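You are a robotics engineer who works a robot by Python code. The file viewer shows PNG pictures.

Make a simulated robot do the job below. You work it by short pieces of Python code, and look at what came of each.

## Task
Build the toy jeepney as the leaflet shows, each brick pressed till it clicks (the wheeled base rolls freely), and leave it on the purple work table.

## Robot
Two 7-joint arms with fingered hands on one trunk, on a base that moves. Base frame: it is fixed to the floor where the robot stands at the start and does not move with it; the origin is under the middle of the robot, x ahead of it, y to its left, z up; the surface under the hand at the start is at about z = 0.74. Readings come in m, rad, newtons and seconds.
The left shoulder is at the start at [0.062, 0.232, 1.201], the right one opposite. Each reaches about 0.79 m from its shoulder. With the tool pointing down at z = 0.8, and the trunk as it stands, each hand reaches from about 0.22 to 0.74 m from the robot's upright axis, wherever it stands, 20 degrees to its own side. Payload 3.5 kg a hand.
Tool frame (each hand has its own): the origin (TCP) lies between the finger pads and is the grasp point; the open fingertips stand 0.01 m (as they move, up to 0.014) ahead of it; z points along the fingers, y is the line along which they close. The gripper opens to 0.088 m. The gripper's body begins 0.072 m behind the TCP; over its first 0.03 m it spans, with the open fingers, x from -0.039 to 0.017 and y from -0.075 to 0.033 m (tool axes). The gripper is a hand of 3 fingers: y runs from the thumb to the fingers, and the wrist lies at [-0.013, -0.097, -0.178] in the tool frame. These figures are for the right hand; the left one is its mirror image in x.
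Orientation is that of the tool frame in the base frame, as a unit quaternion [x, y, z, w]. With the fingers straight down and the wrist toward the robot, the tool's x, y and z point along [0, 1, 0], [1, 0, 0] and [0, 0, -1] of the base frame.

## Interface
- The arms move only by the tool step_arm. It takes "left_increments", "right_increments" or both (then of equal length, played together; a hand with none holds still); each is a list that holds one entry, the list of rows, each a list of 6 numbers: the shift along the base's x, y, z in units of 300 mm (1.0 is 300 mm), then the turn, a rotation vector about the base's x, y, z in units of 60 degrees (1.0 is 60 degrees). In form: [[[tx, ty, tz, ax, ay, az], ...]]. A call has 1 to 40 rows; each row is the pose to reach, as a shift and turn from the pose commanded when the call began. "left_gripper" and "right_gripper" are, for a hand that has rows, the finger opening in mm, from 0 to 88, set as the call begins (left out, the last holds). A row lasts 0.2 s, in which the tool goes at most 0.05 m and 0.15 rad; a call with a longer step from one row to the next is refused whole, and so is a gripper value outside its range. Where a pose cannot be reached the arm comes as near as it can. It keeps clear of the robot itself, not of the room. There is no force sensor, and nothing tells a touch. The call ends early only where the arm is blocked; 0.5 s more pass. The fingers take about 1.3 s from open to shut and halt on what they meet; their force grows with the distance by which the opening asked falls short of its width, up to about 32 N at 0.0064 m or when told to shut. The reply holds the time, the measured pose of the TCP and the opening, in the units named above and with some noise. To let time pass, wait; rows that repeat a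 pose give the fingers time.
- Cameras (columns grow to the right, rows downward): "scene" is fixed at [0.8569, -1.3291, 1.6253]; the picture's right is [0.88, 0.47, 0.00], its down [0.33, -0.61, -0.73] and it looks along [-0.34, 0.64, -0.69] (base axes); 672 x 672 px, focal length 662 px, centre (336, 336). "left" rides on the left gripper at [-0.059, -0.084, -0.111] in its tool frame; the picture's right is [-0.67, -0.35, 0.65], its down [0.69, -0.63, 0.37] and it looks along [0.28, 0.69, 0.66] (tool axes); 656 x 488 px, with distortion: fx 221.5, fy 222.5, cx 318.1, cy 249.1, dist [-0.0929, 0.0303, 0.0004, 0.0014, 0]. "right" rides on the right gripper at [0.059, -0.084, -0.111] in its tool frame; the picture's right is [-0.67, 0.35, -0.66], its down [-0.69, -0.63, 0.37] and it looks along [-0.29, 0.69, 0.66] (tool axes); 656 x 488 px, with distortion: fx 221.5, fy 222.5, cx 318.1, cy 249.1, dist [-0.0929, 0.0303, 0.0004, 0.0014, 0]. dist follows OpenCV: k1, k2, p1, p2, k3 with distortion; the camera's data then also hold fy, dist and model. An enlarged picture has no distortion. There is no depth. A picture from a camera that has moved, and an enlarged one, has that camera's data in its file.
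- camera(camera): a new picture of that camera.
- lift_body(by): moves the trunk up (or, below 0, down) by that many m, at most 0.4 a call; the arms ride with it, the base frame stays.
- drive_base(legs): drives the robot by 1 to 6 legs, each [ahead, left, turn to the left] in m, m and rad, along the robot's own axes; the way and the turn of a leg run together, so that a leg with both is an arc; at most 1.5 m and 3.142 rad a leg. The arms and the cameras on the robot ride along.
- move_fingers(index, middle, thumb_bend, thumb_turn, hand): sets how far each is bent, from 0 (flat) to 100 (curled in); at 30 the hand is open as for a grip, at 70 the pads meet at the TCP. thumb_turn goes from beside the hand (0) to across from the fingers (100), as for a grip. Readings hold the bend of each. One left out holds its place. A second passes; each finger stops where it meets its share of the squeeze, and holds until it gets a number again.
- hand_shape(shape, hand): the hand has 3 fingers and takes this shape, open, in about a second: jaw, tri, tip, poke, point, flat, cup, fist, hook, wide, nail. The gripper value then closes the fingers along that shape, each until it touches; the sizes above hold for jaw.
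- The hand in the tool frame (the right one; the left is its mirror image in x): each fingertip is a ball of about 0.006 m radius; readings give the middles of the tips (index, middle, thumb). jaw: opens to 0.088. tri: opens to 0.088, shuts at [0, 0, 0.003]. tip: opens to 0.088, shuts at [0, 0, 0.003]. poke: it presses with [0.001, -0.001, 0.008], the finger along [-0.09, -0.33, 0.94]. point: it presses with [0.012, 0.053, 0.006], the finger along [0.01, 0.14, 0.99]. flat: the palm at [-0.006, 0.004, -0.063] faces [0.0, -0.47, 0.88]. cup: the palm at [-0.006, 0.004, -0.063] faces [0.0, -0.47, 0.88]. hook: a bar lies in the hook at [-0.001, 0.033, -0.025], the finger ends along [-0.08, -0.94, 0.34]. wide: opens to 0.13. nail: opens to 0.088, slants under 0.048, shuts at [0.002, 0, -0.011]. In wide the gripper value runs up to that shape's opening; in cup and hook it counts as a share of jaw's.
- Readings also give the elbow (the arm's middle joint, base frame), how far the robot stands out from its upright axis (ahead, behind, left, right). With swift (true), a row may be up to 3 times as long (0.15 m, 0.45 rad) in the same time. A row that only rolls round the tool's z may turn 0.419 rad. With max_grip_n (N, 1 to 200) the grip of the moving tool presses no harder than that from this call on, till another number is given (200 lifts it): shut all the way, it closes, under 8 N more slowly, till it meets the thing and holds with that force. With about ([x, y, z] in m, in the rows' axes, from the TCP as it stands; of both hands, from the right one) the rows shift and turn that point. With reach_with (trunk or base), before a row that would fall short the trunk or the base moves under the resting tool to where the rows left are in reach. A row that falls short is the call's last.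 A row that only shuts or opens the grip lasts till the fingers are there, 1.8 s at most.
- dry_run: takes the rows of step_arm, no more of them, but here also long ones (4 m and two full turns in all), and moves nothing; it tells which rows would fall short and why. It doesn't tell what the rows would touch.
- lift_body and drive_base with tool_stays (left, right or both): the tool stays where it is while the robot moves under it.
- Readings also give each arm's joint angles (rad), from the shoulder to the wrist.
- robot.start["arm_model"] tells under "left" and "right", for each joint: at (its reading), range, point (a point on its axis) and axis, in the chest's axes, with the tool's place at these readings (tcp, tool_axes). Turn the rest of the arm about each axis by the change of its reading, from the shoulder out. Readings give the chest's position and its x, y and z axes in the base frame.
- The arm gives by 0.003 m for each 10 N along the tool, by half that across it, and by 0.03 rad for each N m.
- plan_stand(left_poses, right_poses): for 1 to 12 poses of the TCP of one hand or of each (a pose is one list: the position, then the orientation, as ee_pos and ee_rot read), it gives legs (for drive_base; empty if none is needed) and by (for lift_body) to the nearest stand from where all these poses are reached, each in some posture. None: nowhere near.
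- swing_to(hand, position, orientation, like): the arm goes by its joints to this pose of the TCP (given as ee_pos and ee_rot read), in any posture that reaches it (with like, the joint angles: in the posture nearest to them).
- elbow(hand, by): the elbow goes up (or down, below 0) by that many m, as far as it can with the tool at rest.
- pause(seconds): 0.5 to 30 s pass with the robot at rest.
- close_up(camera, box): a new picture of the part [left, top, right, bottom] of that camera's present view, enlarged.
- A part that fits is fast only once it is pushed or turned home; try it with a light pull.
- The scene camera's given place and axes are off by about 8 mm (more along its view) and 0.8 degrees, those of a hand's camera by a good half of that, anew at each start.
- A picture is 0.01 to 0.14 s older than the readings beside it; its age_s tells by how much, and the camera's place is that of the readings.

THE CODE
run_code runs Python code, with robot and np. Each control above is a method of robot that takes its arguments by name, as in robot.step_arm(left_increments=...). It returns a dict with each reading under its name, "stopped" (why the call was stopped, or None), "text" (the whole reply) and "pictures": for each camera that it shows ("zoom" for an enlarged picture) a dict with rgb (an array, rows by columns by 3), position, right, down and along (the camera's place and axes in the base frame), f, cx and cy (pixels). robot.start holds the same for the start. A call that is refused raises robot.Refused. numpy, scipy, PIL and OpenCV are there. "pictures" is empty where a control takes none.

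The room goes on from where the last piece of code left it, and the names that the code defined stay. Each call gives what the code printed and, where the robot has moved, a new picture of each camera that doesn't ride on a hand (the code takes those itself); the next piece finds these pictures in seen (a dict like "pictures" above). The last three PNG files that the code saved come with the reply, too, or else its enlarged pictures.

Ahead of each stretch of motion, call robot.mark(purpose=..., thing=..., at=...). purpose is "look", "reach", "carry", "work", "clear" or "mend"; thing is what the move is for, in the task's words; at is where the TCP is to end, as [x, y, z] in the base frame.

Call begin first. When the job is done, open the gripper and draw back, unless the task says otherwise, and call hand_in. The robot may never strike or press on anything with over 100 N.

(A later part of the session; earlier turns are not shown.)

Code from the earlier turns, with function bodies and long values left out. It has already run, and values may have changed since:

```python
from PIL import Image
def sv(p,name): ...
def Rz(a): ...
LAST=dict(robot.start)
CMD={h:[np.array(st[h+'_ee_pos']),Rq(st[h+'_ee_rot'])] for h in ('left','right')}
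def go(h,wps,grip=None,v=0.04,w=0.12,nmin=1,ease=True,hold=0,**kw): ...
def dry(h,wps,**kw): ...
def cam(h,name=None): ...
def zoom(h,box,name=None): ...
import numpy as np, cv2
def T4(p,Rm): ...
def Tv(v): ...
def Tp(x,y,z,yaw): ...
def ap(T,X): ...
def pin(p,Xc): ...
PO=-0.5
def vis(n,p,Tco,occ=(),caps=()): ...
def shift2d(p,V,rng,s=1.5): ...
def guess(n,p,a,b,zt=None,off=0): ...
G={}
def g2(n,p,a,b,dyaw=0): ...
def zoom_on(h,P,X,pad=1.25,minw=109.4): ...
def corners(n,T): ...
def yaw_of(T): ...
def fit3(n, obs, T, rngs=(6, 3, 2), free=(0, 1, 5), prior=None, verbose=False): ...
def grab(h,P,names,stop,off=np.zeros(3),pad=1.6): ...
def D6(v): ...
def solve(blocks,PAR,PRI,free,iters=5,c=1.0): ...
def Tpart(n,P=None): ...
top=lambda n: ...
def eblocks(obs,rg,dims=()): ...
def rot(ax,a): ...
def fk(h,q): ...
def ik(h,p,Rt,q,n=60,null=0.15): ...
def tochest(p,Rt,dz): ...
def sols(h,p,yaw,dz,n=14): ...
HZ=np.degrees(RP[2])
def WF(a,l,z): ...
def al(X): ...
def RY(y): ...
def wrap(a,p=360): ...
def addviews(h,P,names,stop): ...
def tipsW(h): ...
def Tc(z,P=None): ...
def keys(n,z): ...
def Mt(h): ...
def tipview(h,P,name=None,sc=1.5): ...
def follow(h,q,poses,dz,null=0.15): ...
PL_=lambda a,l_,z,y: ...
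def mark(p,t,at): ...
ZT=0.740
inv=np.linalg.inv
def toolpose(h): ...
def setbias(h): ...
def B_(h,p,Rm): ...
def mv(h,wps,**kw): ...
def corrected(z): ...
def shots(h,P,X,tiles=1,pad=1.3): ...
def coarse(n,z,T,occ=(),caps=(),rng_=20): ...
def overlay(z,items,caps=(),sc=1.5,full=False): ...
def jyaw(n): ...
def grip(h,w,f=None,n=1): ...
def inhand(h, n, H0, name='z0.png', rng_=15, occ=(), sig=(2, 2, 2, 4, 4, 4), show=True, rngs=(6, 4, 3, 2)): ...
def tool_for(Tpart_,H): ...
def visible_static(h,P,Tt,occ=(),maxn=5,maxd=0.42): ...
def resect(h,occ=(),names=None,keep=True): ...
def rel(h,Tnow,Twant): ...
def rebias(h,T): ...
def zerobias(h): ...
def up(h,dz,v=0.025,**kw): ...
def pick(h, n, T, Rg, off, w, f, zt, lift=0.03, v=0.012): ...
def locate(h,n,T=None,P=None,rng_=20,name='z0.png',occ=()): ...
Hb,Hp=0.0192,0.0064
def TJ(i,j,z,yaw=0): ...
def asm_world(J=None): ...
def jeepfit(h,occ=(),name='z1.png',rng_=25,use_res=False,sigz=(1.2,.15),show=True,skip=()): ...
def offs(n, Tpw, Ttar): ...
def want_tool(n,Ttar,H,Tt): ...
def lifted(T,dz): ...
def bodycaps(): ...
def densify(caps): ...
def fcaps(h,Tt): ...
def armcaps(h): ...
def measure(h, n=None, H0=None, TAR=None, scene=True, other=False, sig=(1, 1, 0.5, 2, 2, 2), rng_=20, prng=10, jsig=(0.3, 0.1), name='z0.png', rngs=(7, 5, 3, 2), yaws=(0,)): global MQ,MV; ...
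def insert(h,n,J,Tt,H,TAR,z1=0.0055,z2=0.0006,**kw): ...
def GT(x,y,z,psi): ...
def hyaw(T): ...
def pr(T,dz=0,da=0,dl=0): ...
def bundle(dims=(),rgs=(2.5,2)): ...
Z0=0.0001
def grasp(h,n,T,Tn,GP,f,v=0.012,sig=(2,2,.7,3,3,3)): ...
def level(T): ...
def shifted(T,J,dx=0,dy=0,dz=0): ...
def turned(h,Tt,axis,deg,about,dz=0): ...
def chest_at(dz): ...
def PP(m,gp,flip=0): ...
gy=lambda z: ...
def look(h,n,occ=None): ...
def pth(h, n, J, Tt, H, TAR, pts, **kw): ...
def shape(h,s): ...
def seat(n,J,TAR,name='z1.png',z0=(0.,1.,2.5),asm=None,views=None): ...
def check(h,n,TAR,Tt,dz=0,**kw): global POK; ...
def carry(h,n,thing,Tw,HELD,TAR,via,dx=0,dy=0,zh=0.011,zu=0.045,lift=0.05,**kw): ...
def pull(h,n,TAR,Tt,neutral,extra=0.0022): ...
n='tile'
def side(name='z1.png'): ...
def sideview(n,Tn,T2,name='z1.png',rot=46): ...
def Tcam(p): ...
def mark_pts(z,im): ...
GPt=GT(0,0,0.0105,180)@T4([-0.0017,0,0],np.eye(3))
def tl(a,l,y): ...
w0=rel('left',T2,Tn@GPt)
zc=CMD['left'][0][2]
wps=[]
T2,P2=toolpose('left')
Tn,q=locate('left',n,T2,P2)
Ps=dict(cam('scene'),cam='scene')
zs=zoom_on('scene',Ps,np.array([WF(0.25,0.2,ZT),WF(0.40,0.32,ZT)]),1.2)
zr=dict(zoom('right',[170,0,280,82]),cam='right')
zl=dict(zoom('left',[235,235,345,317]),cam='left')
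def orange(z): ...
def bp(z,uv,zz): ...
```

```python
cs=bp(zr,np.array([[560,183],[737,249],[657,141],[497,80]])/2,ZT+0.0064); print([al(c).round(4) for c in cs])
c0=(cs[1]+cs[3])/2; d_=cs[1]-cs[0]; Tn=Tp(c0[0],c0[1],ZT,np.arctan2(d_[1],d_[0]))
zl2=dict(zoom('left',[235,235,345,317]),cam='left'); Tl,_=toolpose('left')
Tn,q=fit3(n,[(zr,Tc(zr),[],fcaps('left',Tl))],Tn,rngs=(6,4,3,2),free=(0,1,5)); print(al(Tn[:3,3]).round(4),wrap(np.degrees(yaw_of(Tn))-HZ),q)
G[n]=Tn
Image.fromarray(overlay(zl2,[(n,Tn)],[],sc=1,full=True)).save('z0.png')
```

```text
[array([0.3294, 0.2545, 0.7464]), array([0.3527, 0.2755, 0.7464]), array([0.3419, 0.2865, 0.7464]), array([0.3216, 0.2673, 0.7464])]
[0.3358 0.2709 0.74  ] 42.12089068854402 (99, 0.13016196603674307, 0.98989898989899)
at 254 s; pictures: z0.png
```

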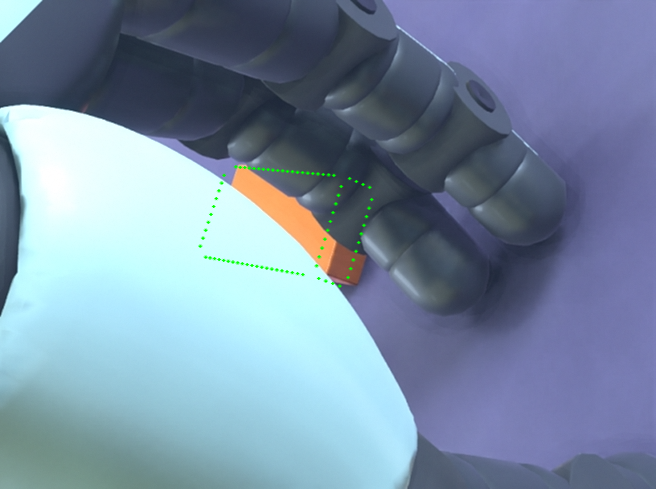

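```python
GPt=GT(0,0,-0.0035,-90); Tg=G[n]@GPt; print(hyaw(Tg))
TAR=TJ(9,1.5,Hb+Hp+Z0,-90); Tpl=G['base']@TAR@GPt; print(hyaw(Tpl))
if abs(hyaw(Tpl)+93)>10: TAR=TJ(9,1.5,Hb+Hp+Z0,90); Tpl=G['base']@TAR@GPt; print(hyaw(Tpl))
p0,R0=CMD['left']
wps=[(p0+[0,0,0.02],R0),B_('left',*pr(Tg,0.038))]
t=dry('left',wps+[pr(Tg),pr(Tpl,0.03),pr(Tpl)]); print(t); assert 'every' in t
mark('mend','orange tile',Tg[:3,3])
go('left',wps,v=0.025)
shape('left','nail')
mv('left',[pr(Tg,0.022)],grip=26,v=0.004)
Tt,P=toolpose('left')
T,P=resect('left',asm_world(),names=['brown','white'],keep=False)
Tn,q=locate('left',n,T,P,rng_=40)
print(LAST['left_fingertips'],(inv(Tn)@T)[:3,3].round(4))
```

```text
-47.87910931145592
-93.05357405587759
every row is in reach
left at [ 0.4089 -0.8532  0.7742] err mm [ 1.2 -0.6  1.7] deg [0.11 0.02 0.12] grip 0.0325
nail 0.0781 [[-0.0012, 0.045, 0.0034], [0.0077, -0.0032, -0.0363], [0.0006, -0.0483, 0.0023]] [33.0, 91.0, 35.0, 98.0]
left at [ 0.4103 -0.853   0.7571] err mm [ 2.6 -0.4  0.6] deg [0.11 0.02 0.12] grip 0.0271
   true [0.3355 0.2703 0.7562] miss mm [-0.2 -0.6 -2.3] [ 0.09 -0.06  0.11] elbow [0.12 0.52 1.11] q [ 1.   1.5 -1.5  2.1  1.1 -0.4  0.4]
resect ['brown', 'white'] res [0.31, 0.28] sd [0.15 0.22 0.24 0.05 0.02 0.03]
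   true [0.3357 0.2726 0.7573] | cam-true [-0.2 -2.2 -1.1] | read-true [ 0.  -1.8 -0.2] | cmd-true [ 2.6 -1.1 -0.8] rot [-0.02  0.01 -0.1 ]
tile at [0.3351 0.2687 0.74  ] yaw 42.47 moved mm [-0.7 -2.2] 0.35 fit [84.    0.32  0.99]
[[-0.0018, 0.0181, -0.0114], [0.0075, -0.0033, -0.0396], [-0.0012, -0.0199, -0.0117]] [0.003  0.0024 0.0173]
at 259 s; pictures: scene, z0.png
```

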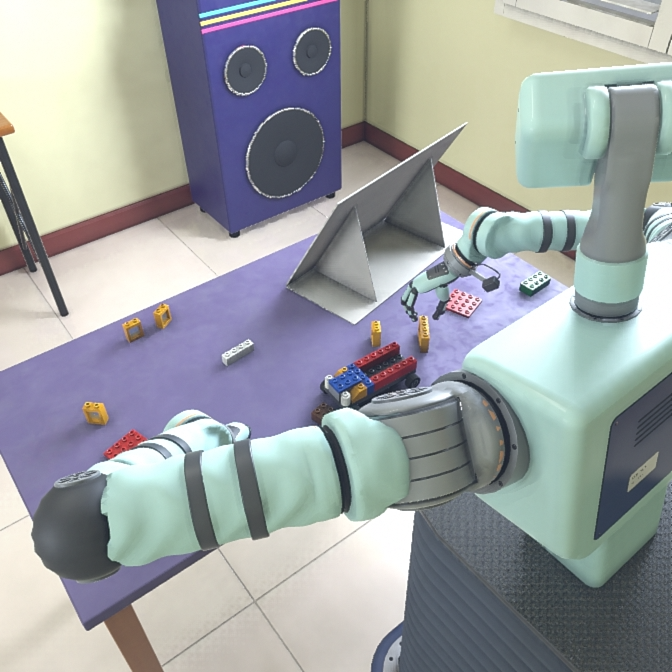

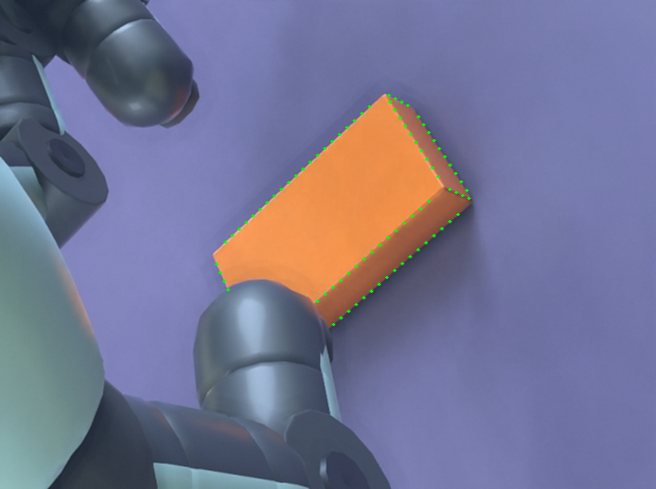

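```python
G[n]=Tn
GPt=GT(0,0,-0.0046,-90)@T4([0.0017,0,0],np.eye(3)); Tw=Tn@GPt
mark('reach','orange tile',Tw[:3,3])
go('left',[rel('left',T,lifted(Tw,0.008)),rel('left',T,Tw)],v=0.006)
T2,P2=resect('left',asm_world(),names=['tile','brown','white'],keep=False)
print('tool in part',(inv(Tn)@T2)[:3,3].round(4))
Xp=ap(inv(Tn)@T2,np.array(LAST['left_fingertips'])); print('tips in part',(Xp*1e3).round(1))
im=tipview('left',toolpose('left')[1],'z1.png')
def rside(name='z2.png',box=(175,0,265,67)):
    z=zoom('right',box); Image.fromarray(z['rgb']).resize((1312,976),Image.BICUBIC).save(name)
rside()
```

```text
left at [ 0.4096 -0.8515  0.7374] err mm [ 1.5 -1.6  2.8] deg [ 0.18 -0.03 -0.22] grip 0.0261
resect ['tile', 'brown', 'white'] res [0.32, 0.42] sd [0.14 0.21 0.21 0.05 0.02 0.03]
   true [0.336  0.2698 0.737 ] | cam-true [-1.5 -0.7 -0.8] | read-true [ 0.9 -0.2  0.4] | cmd-true [ 2.9 -1.1 -2.4] rot [ 0.02  0.02 -0.13]
tool in part [ 0.0014  0.0002 -0.003 ]
tips in part [[  0.2 -19.5   6.9]
 [  8.9   3.4  36.6]
 [ -1.2  18.4   9.4]]
at 260 s; pictures: scene, z1.png, z2.png
```

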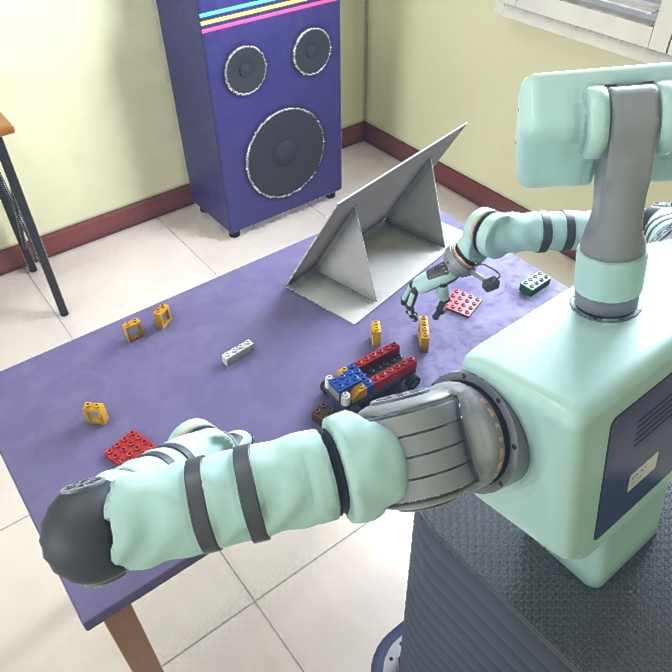

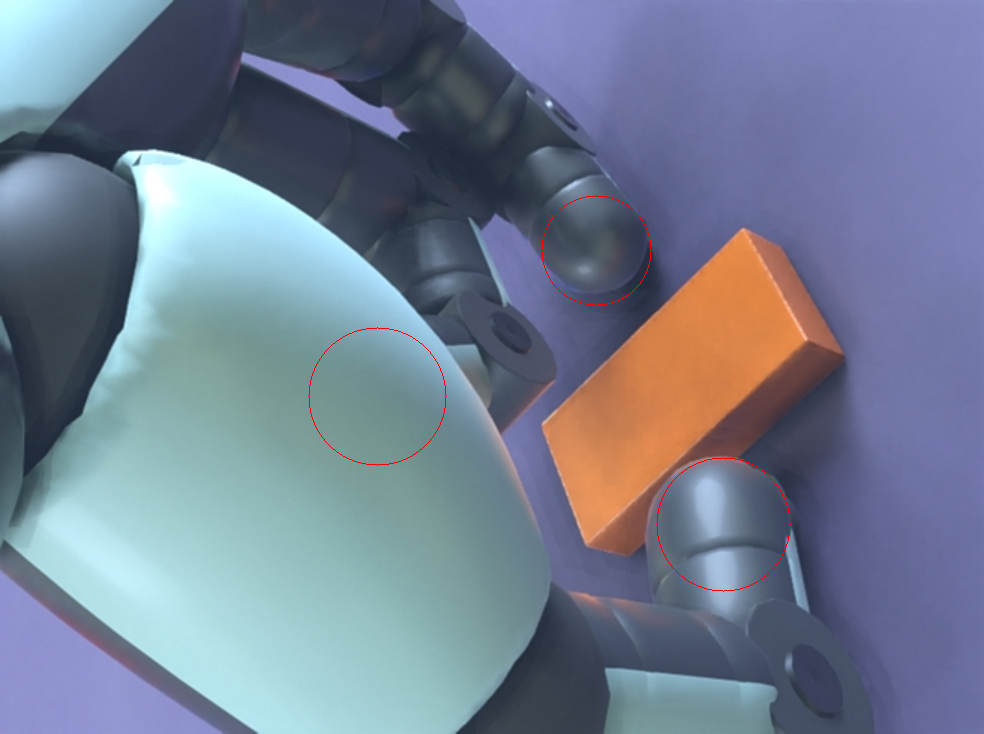

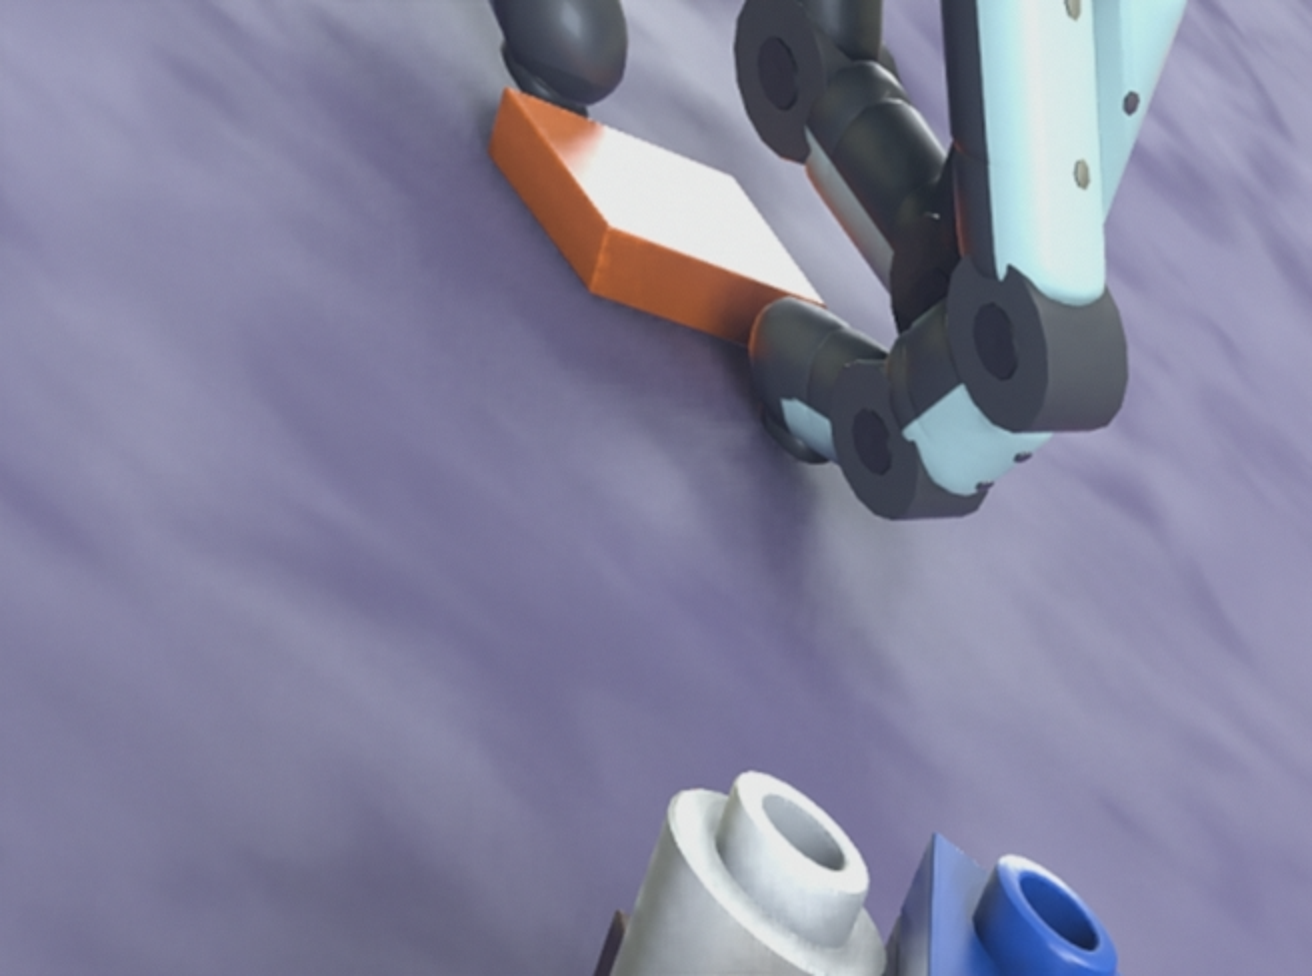

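```python
zr=dict(zoom('right',(190,0,250,45)),cam='right')
Tl,Pl=toolpose('left'); X=tipsW('left'); zl=zoom_on('left',Pl,np.r_[X[[0,2]]+.009,X[[0,2]]-.009],1.0)
T2c=Tl.copy()
Tnl,q=locate('left',n,Tl,Pl,name='z2.png')
# right view aligned on the tile
Cr=Tc(zr); V=vis(n,zr,inv(Cr)@Tnl); dd,_=shift2d(zr,V,25,1.5); print(dd)
imr=cv2.resize(zr['rgb'],None,fx=2,fy=2,interpolation=cv2.INTER_CUBIC); iml=cv2.resize(zl['rgb'],None,fx=2,fy=2,interpolation=cv2.INTER_CUBIC)
for u in V['uv']+dd: cv2.circle(imr,(int((u[0]+.5)*2),int((u[1]+.5)*2)),1,(0,255,0),-1)
Xp=ap(inv(Tnl)@Tl,np.array(LAST['left_fingertips'])); print((Xp*1e3).round(1))
for k,rad in ((0,.0052),(2,.0062)):
    x=Xp[k].copy(); x[2]=0.007; x[1]=np.sign(x[1])*0.019; x[0]=0
    for im,z,C,o in ((imr,zr,Cr,dd),(iml,zl,Tc(zl),0)):
        xc=ap(inv(C)@Tnl,x[None]); 
        ring=[]
        e=xc[0]/np.linalg.norm(xc[0]); e1=np.cross(e,[0,1,0]); e1/=np.linalg.norm(e1); e2=np.cross(e,e1)
        ring=np.array([xc[0]+rad*(np.cos(t_)*e1+np.sin(t_)*e2) for t_ in np.linspace(0,6.28,60)])
        for u in pin(z,ring)+o: cv2.circle(im,(int((u[0]+.5)*2),int((u[1]+.5)*2)),1,(255,0,0),-1)
Image.fromarray(imr).save('z0.png'); Image.fromarray(iml).save('z1.png')
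```

```text
tile at [0.3329 0.2682 0.74  ] yaw 42.94 moved mm [-2.2 -0.5] 0.47 fit [68.    0.4   0.78]
[21.  7.]
[[  0.4 -20.1   6. ]
 [  9.3   2.8  35.7]
 [ -0.8  17.8   8.5]]
at 260 s; pictures: z2.png, z0.png, z1.png
```

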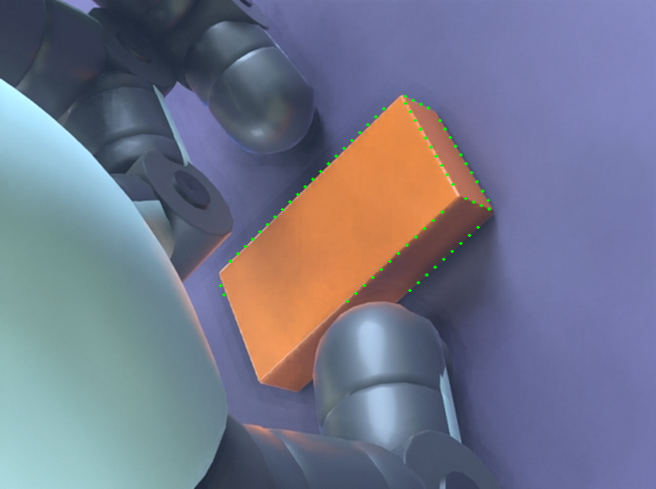

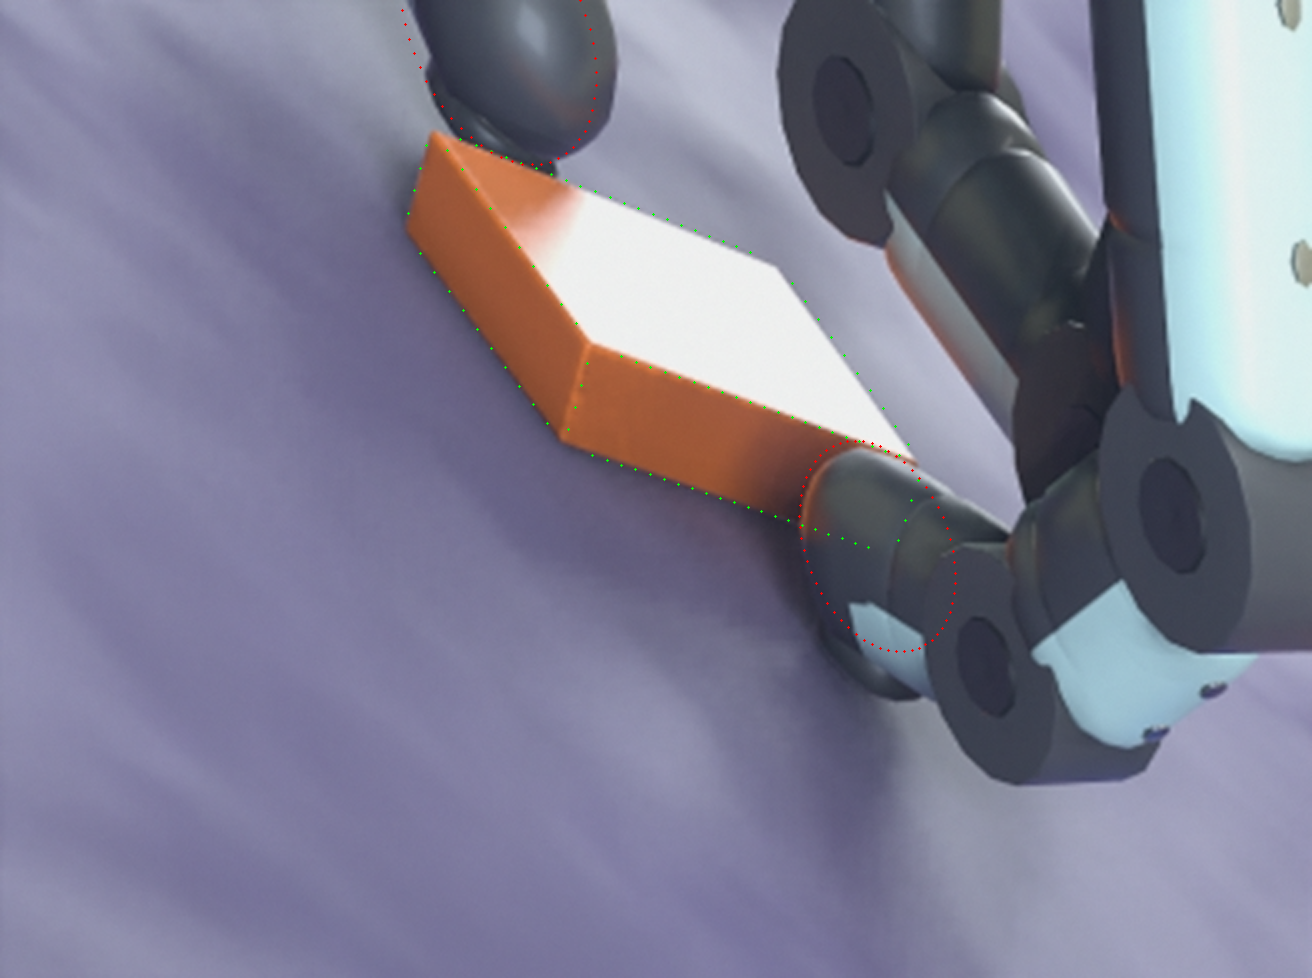

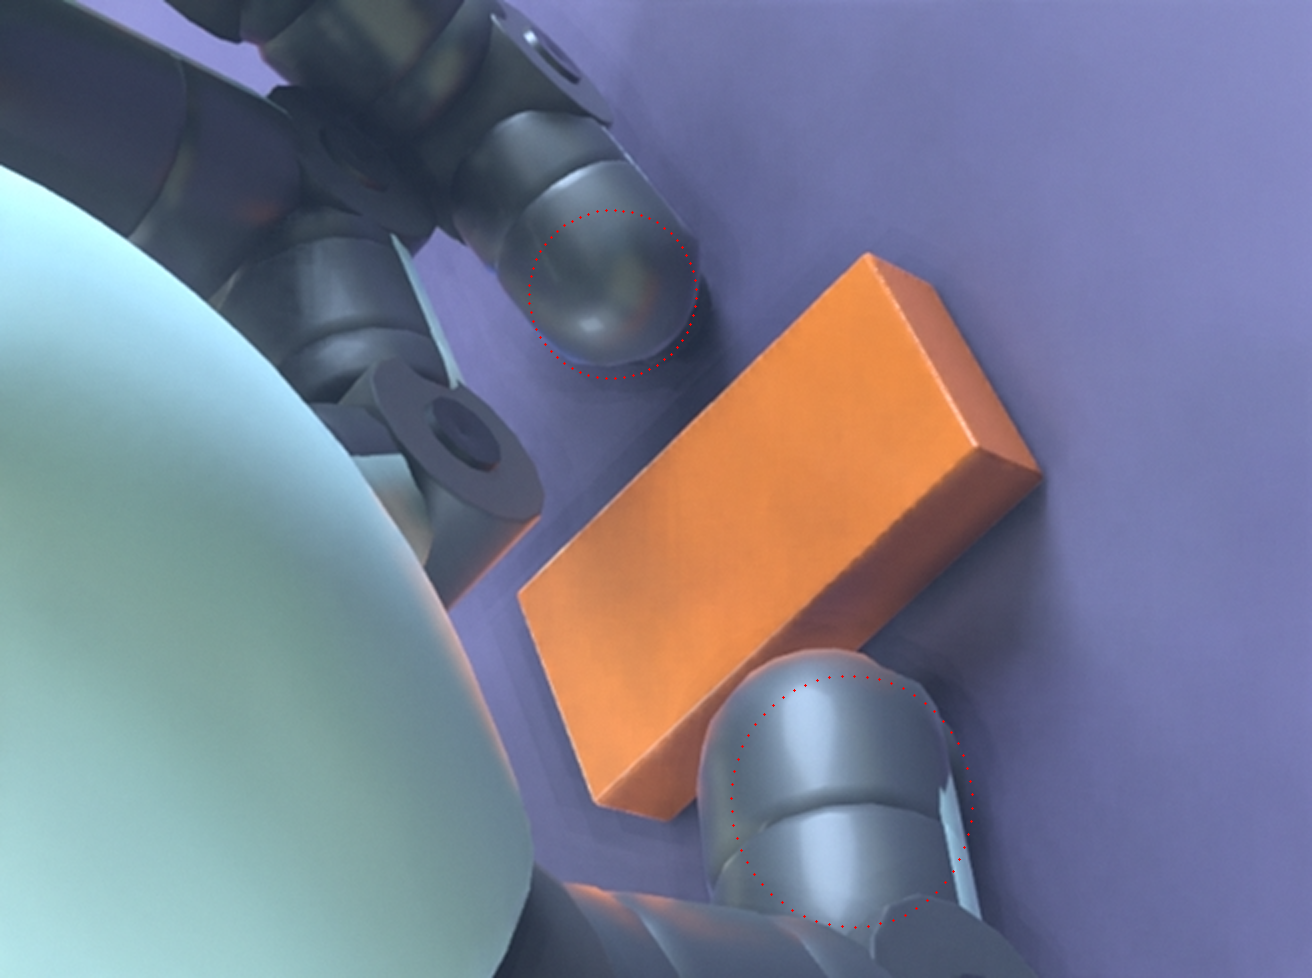

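```python
grip('left',0,5,n=3)
T2,P2=resect('left',asm_world(),names=['brown','white'],keep=False)
HELD,z=inhand('left',n,inv(T2)@Tn,sig=(2,2,0.7,2,2,4))
Xp=ap(inv(HELD),np.array(LAST['left_fingertips'])); print('tips in part',(Xp*1e3).round(1))
rside('z1.png',(190,0,250,45))
im=tipview('left',toolpose('left')[1],'z2.png')
```

```text
grip 0.0109 tips [[-0.003, 0.0097, -0.0103], [0.0074, -0.0024, -0.0463], [-0.0023, -0.0144, -0.0123]] bend [74.0, 98.0, 50.0, 100.0] t 262.2
resect ['brown', 'white'] res [0.33, 0.31] sd [0.14 0.21 0.21 0.05 0.02 0.03]
   true [0.3365 0.2694 0.7375] | cam-true [-0.7 -0.7 -0.9] | read-true [ 0.1 -0.9 -0.5] | cmd-true [ 2.5 -0.6 -2.9] rot [-0.03 -0.07 -0.09]
tile in hand: change mm/deg [-0.45 -0.51 -0.49  1.25  1.27  0.47] sd [0.09 0.18 0.23 0.2  0.16 0.12] fit 56 0.22 1.0
tips in part [[ -1.  -10.6   7.6]
 [ 10.1   2.3  43.1]
 [ -0.3  13.6   9. ]]
at 262 s; pictures: scene, z0.png, z1.png, z2.png
```

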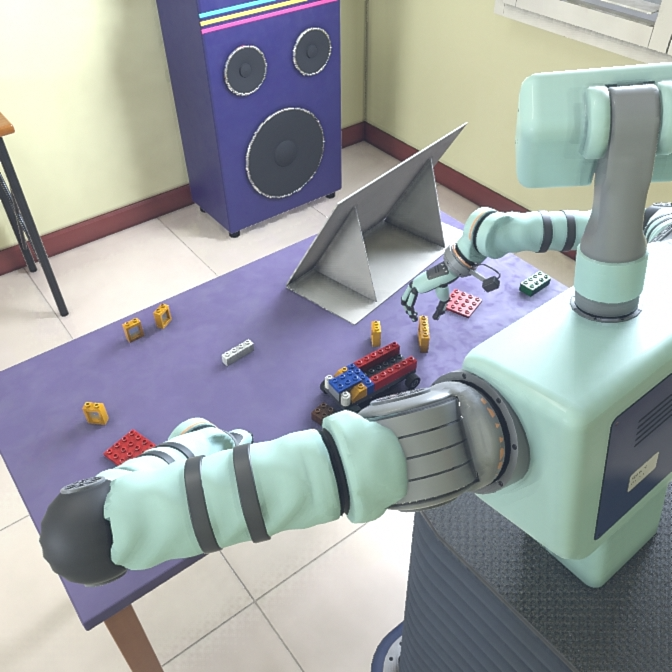

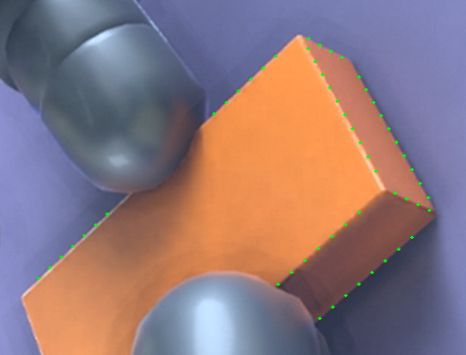

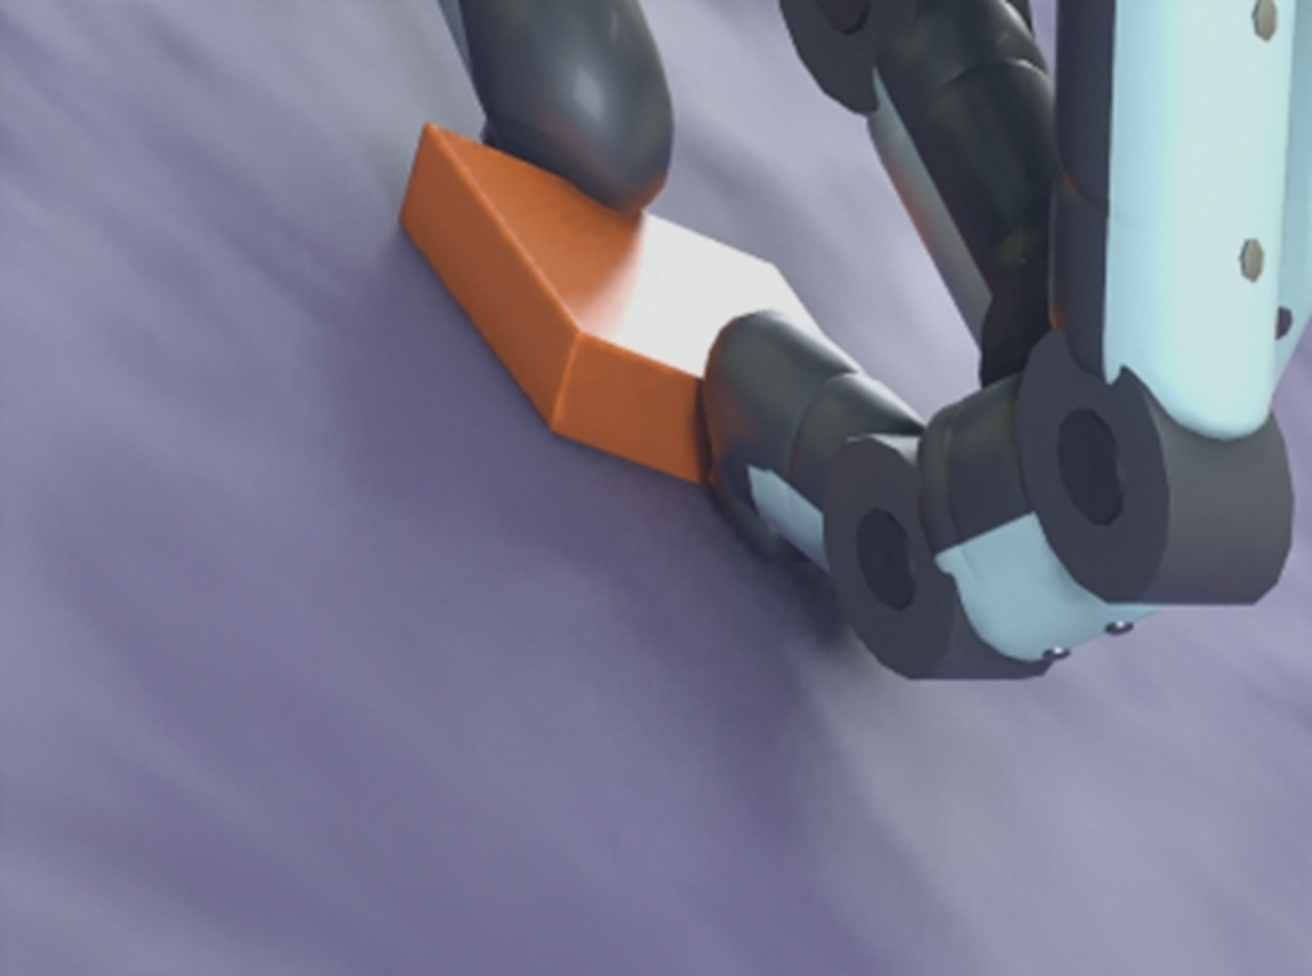

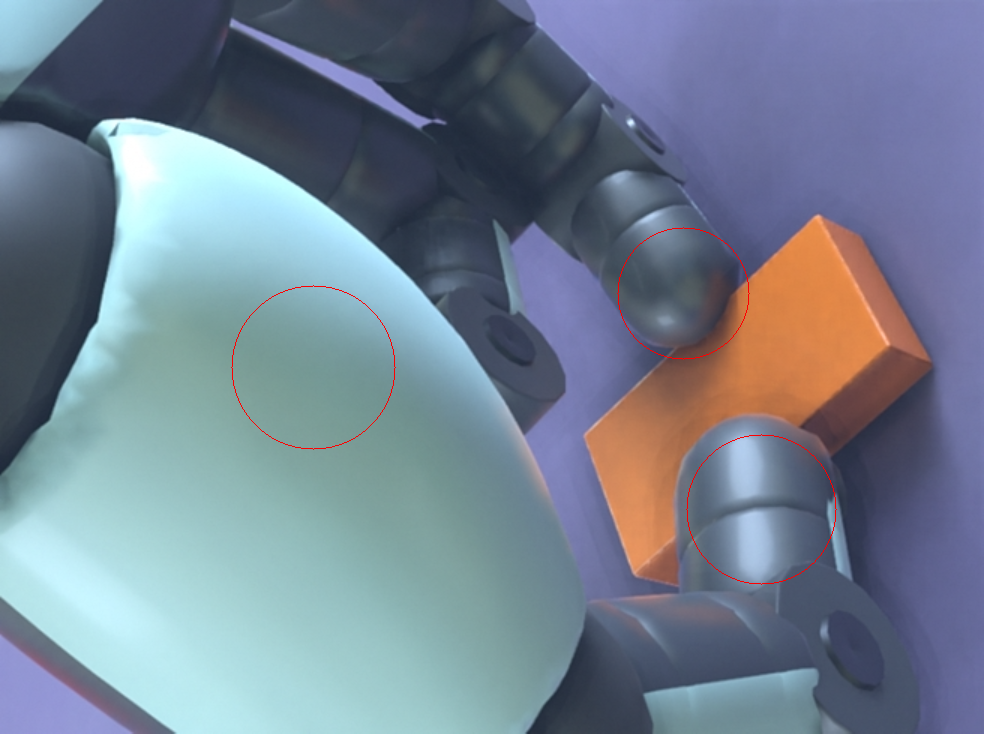

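```python
mark('carry','orange tile',(G['base']@TAR@inv(HELD))[:3,3])
up('left',0.013,v=0.008,ease=False)
T2,P2=toolpose('left')
H1,z=inhand('left',n,HELD,sig=(3,3,3,10,10,10),rngs=(10,7,4,3,2))
Xp=ap(inv(H1),np.array(LAST['left_fingertips'])); print('tips in part',(Xp*1e3).round(1),'tile z',(T2@H1)[2,3],LAST['clock'])
rside('z1.png',(190,0,250,45))
im=tipview('left',toolpose('left')[1],'z2.png')
```

```text
left at [ 0.4115 -0.8509  0.7494] err mm [ 3.4 -1.   1.8] deg [ 0.18 -0.03 -0.22] grip 0.0099
tile in hand: change mm/deg [ 0.36 -0.25  1.52 -4.47  7.83  2.05] sd [0.09 0.17 0.22 0.22 0.16 0.11] fit 57 0.13 1.0
tips in part [[ -0.6 -10.9   8.6]
 [ 15.1  -0.3  45.3]
 [  0.   12.7  11.6]] tile z 0.7497549401597701 263.1
at 263 s; pictures: scene, z0.png, z1.png, z2.png
```

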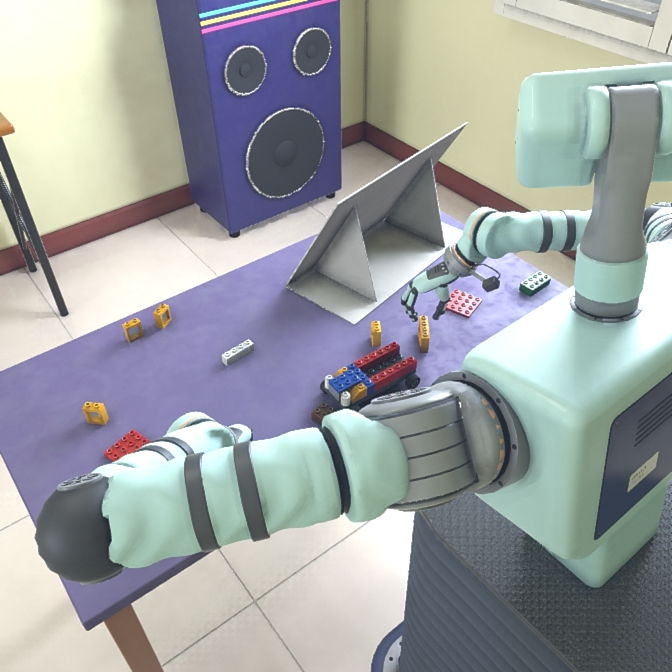

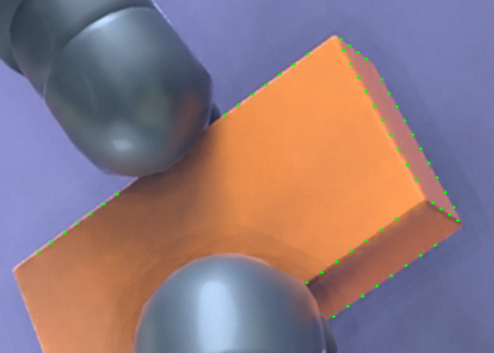

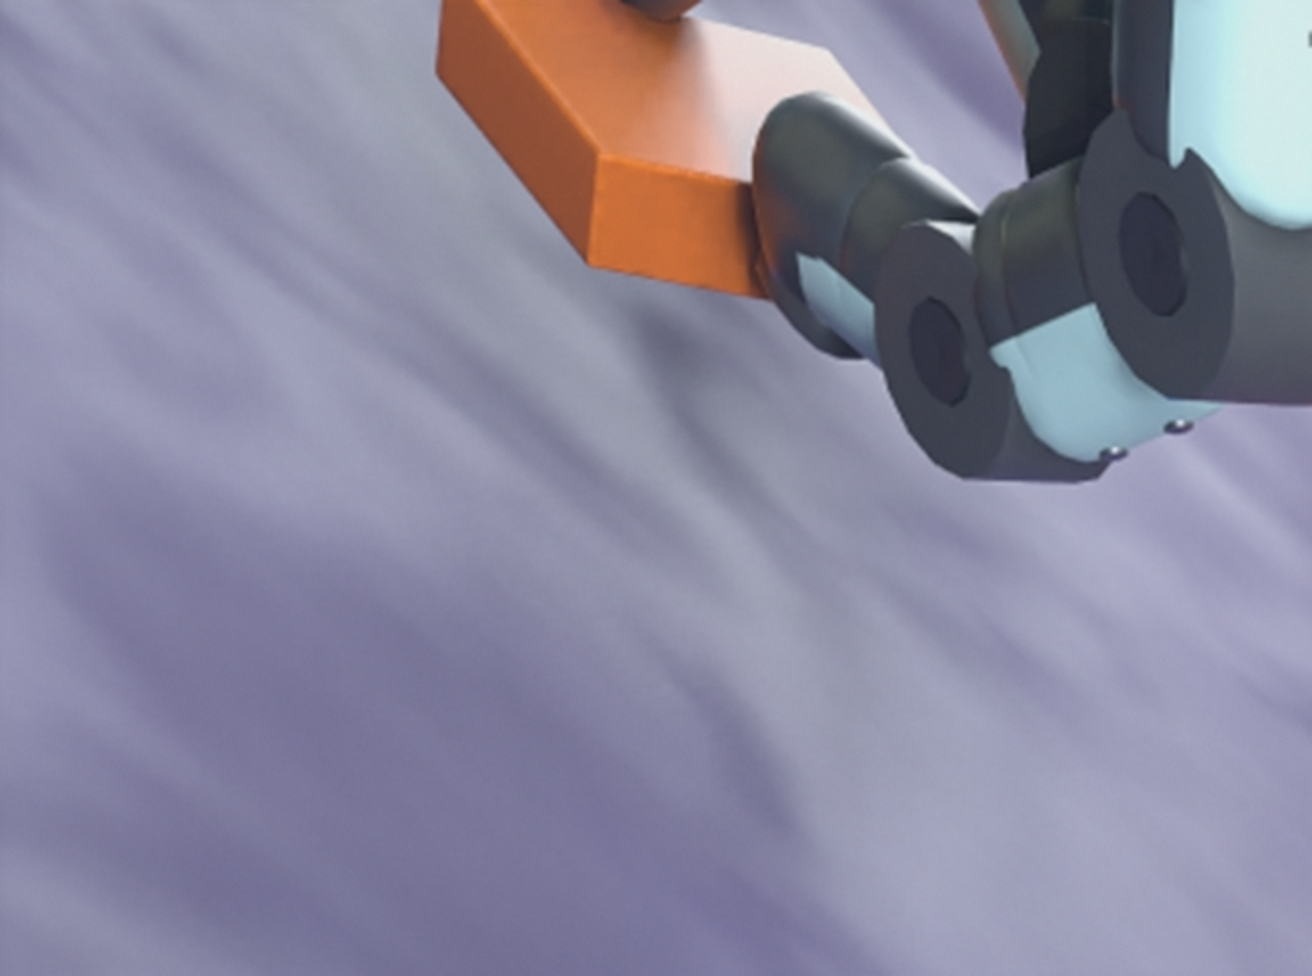

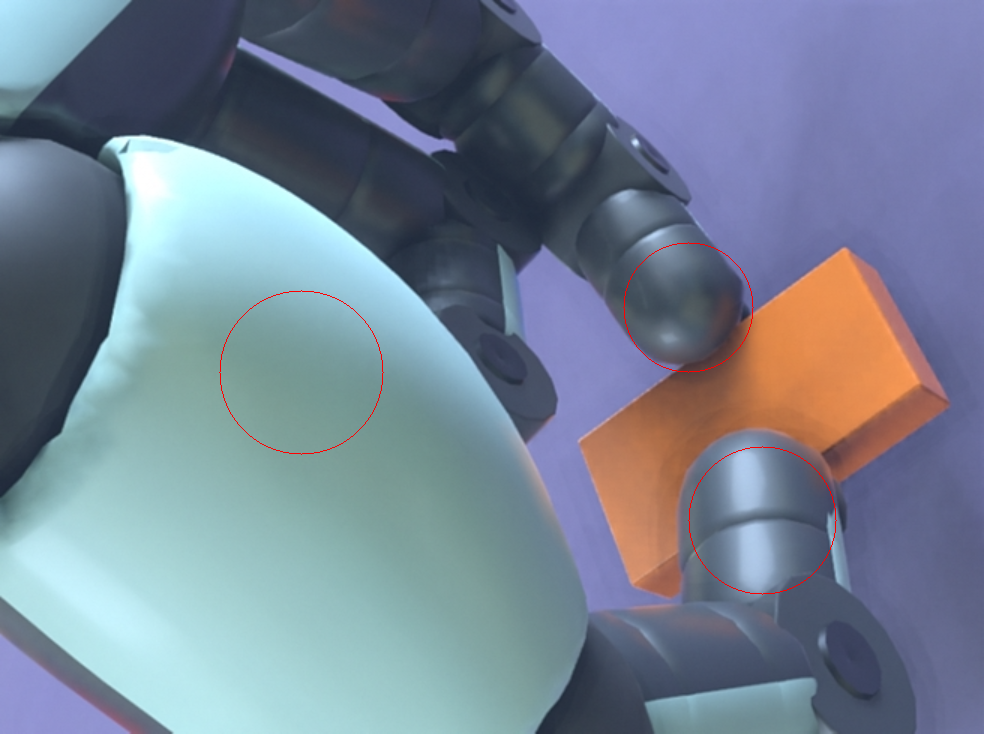

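```python
HELD=H1
Tpl=G['base']@TAR@inv(HELD); print(hyaw(Tpl),al(Tpl[:3,3]))
p_=WF(0.35,0.19,T2[2,3]+0.002)
mv('left',[(p_,Tpl[:3,:3])],v=0.02,w=0.12)
T2,P2=toolpose('left')
H1,z=inhand('left',n,HELD,sig=(3,3,3,10,10,10),rngs=(10,7,4,3,2))
Xp=ap(inv(H1),np.array(LAST['left_fingertips'])); print('tips in part',(Xp*1e3).round(1),'tile z',(T2@H1)[2,3],LAST['clock'])
im=tipview('left',toolpose('left')[1],'z2.png')
```

```text
-91.23009272964195 [0.35317782 0.0615385  0.79568923]
left at [ 0.4296 -0.7733  0.7503] err mm [ 3.1 -0.6  2.1] deg [-0.06 -0.01  0.09] grip 0.0093
   true [0.35   0.1893 0.7498] miss mm [-0.  -0.7 -0.5] [-0.1  -0.1   0.11] elbow [0.22 0.45 1.08] q [ 1.3  1.1 -1.6  1.7  2.3 -0.9 -0.8]
tile in hand: change mm/deg [ 0.54  1.22  1.53  2.33 -0.05  3.44] sd [0.07 0.12 0.15 0.22 0.17 0.1 ] fit 58 0.27 0.84
tips in part [[ 1.1 -9.4 11.7]
 [14.6  1.5 46.4]
 [-0.1 13.2 13. ]] tile z 0.7498385073477725 265.2
at 265 s; pictures: scene, z0.png, z2.png
```

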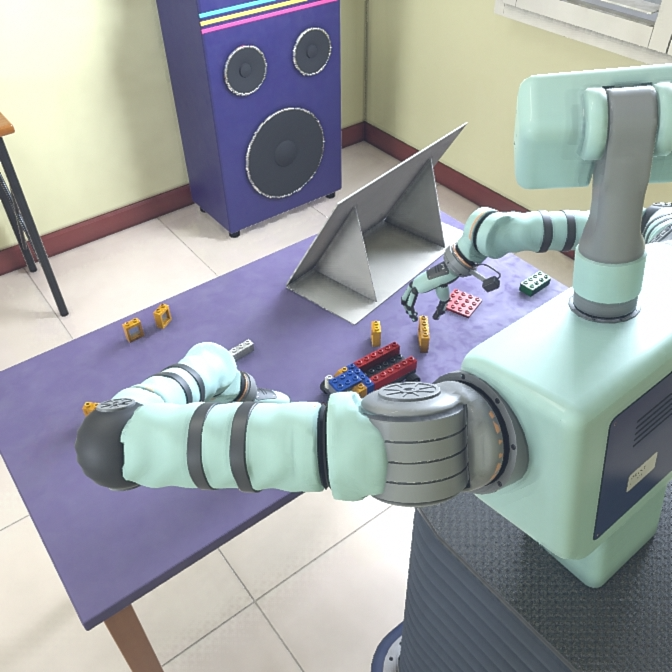

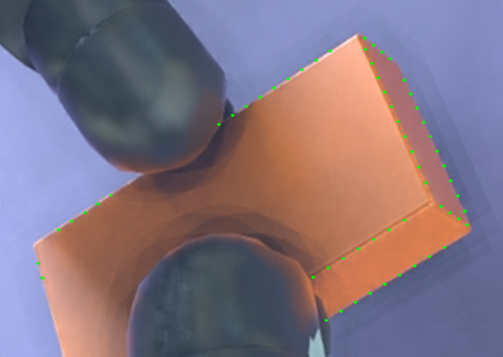

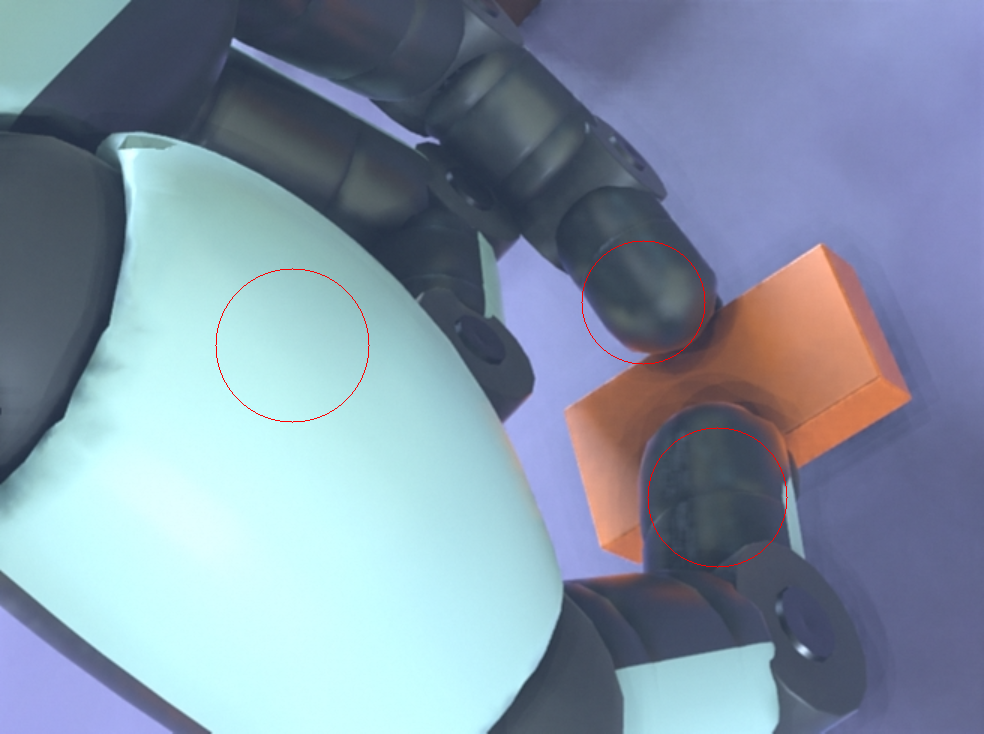

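```python
HELD=H1
Tpl=G['base']@TAR@inv(HELD); print(hyaw(Tpl),al(Tpl[:3,3]))
wps=[pr(Tpl,-0.005,0,0.095),pr(Tpl,0.018,0,0.045),pr(Tpl,0.014,0,0.006),pr(Tpl,0.0085)]
t=dry('left',wps+[pr(Tpl)]); print(t); assert 'every' in t
mv('left',wps,v=0.025,w=0.12)
H1,z=inhand('left',n,HELD,sig=(3,3,3,10,10,10),rngs=(8,6,4,3,2))
J,Tt,H=measure('left',n,H1,TAR,name='z1.png',sig=(2,2,2,6,6,6),other=True)
Xp=ap(inv(H),np.array(LAST['left_fingertips'])); print('tips in part',(Xp*1e3).round(1))
```

```text
-87.47047297685688 [0.35291319 0.0625955  0.79735137]
every row is in reach
left at [ 0.4777 -0.6557  0.8047] err mm [ 3.6 -1.3  0.8] deg [-0.22  0.18 -0.12] grip 0.0076
   true [0.3527 0.062  0.8036] miss mm [-0.2 -0.5 -2.3] [-0.11  0.06 -0.03] elbow [0.26 0.39 1.1 ] q [ 1.5  0.9 -1.6  1.8  2.1 -0.8 -0.4]
tile in hand: change mm/deg [-0.42 -0.1   0.65  2.58 -2.41 -1.53] sd [0.09 0.17 0.22 0.22 0.16 0.13] fit 55 0.24 0.91
jeep [ 0.3482 -0.0093  0.7715] yaw 87.09 moved [-0.38  0.13 -0.21  0.04  0.21  0.15] q [0.75 0.93] |  lj:1001/1095,0.49 lj:1277/1427,0.46 lj:1000/1144,0.40 lp:53/55,0.19 sj:875/1002,0.39 rj:1545/1636,0.36 rj:1365/1487,0.40 rp:38/87,0.55
   tool [0.3532 0.0625 0.8047] cmd-true [ 2.21  0.63 -0.81] cmd-read [ 3.78  0.26 -0.85]
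   in hand [-0.91  0.17  1.07] change [ 0.14  0.31  0.38 -0.26 -0.29  0.31] sd [0.04 0.07 0.1  0.18 0.12 0.1 ]
   >> tile off mm [ 0.17 -0.3   6.51] deg [2.38 2.71 0.7 ]
tips in part [[-0.  -7.6 11.7]
 [12.8  3.2 48. ]
 [-1.1 13.6 13. ]]
at 267 s; pictures: scene, z0.png, z1.png
```

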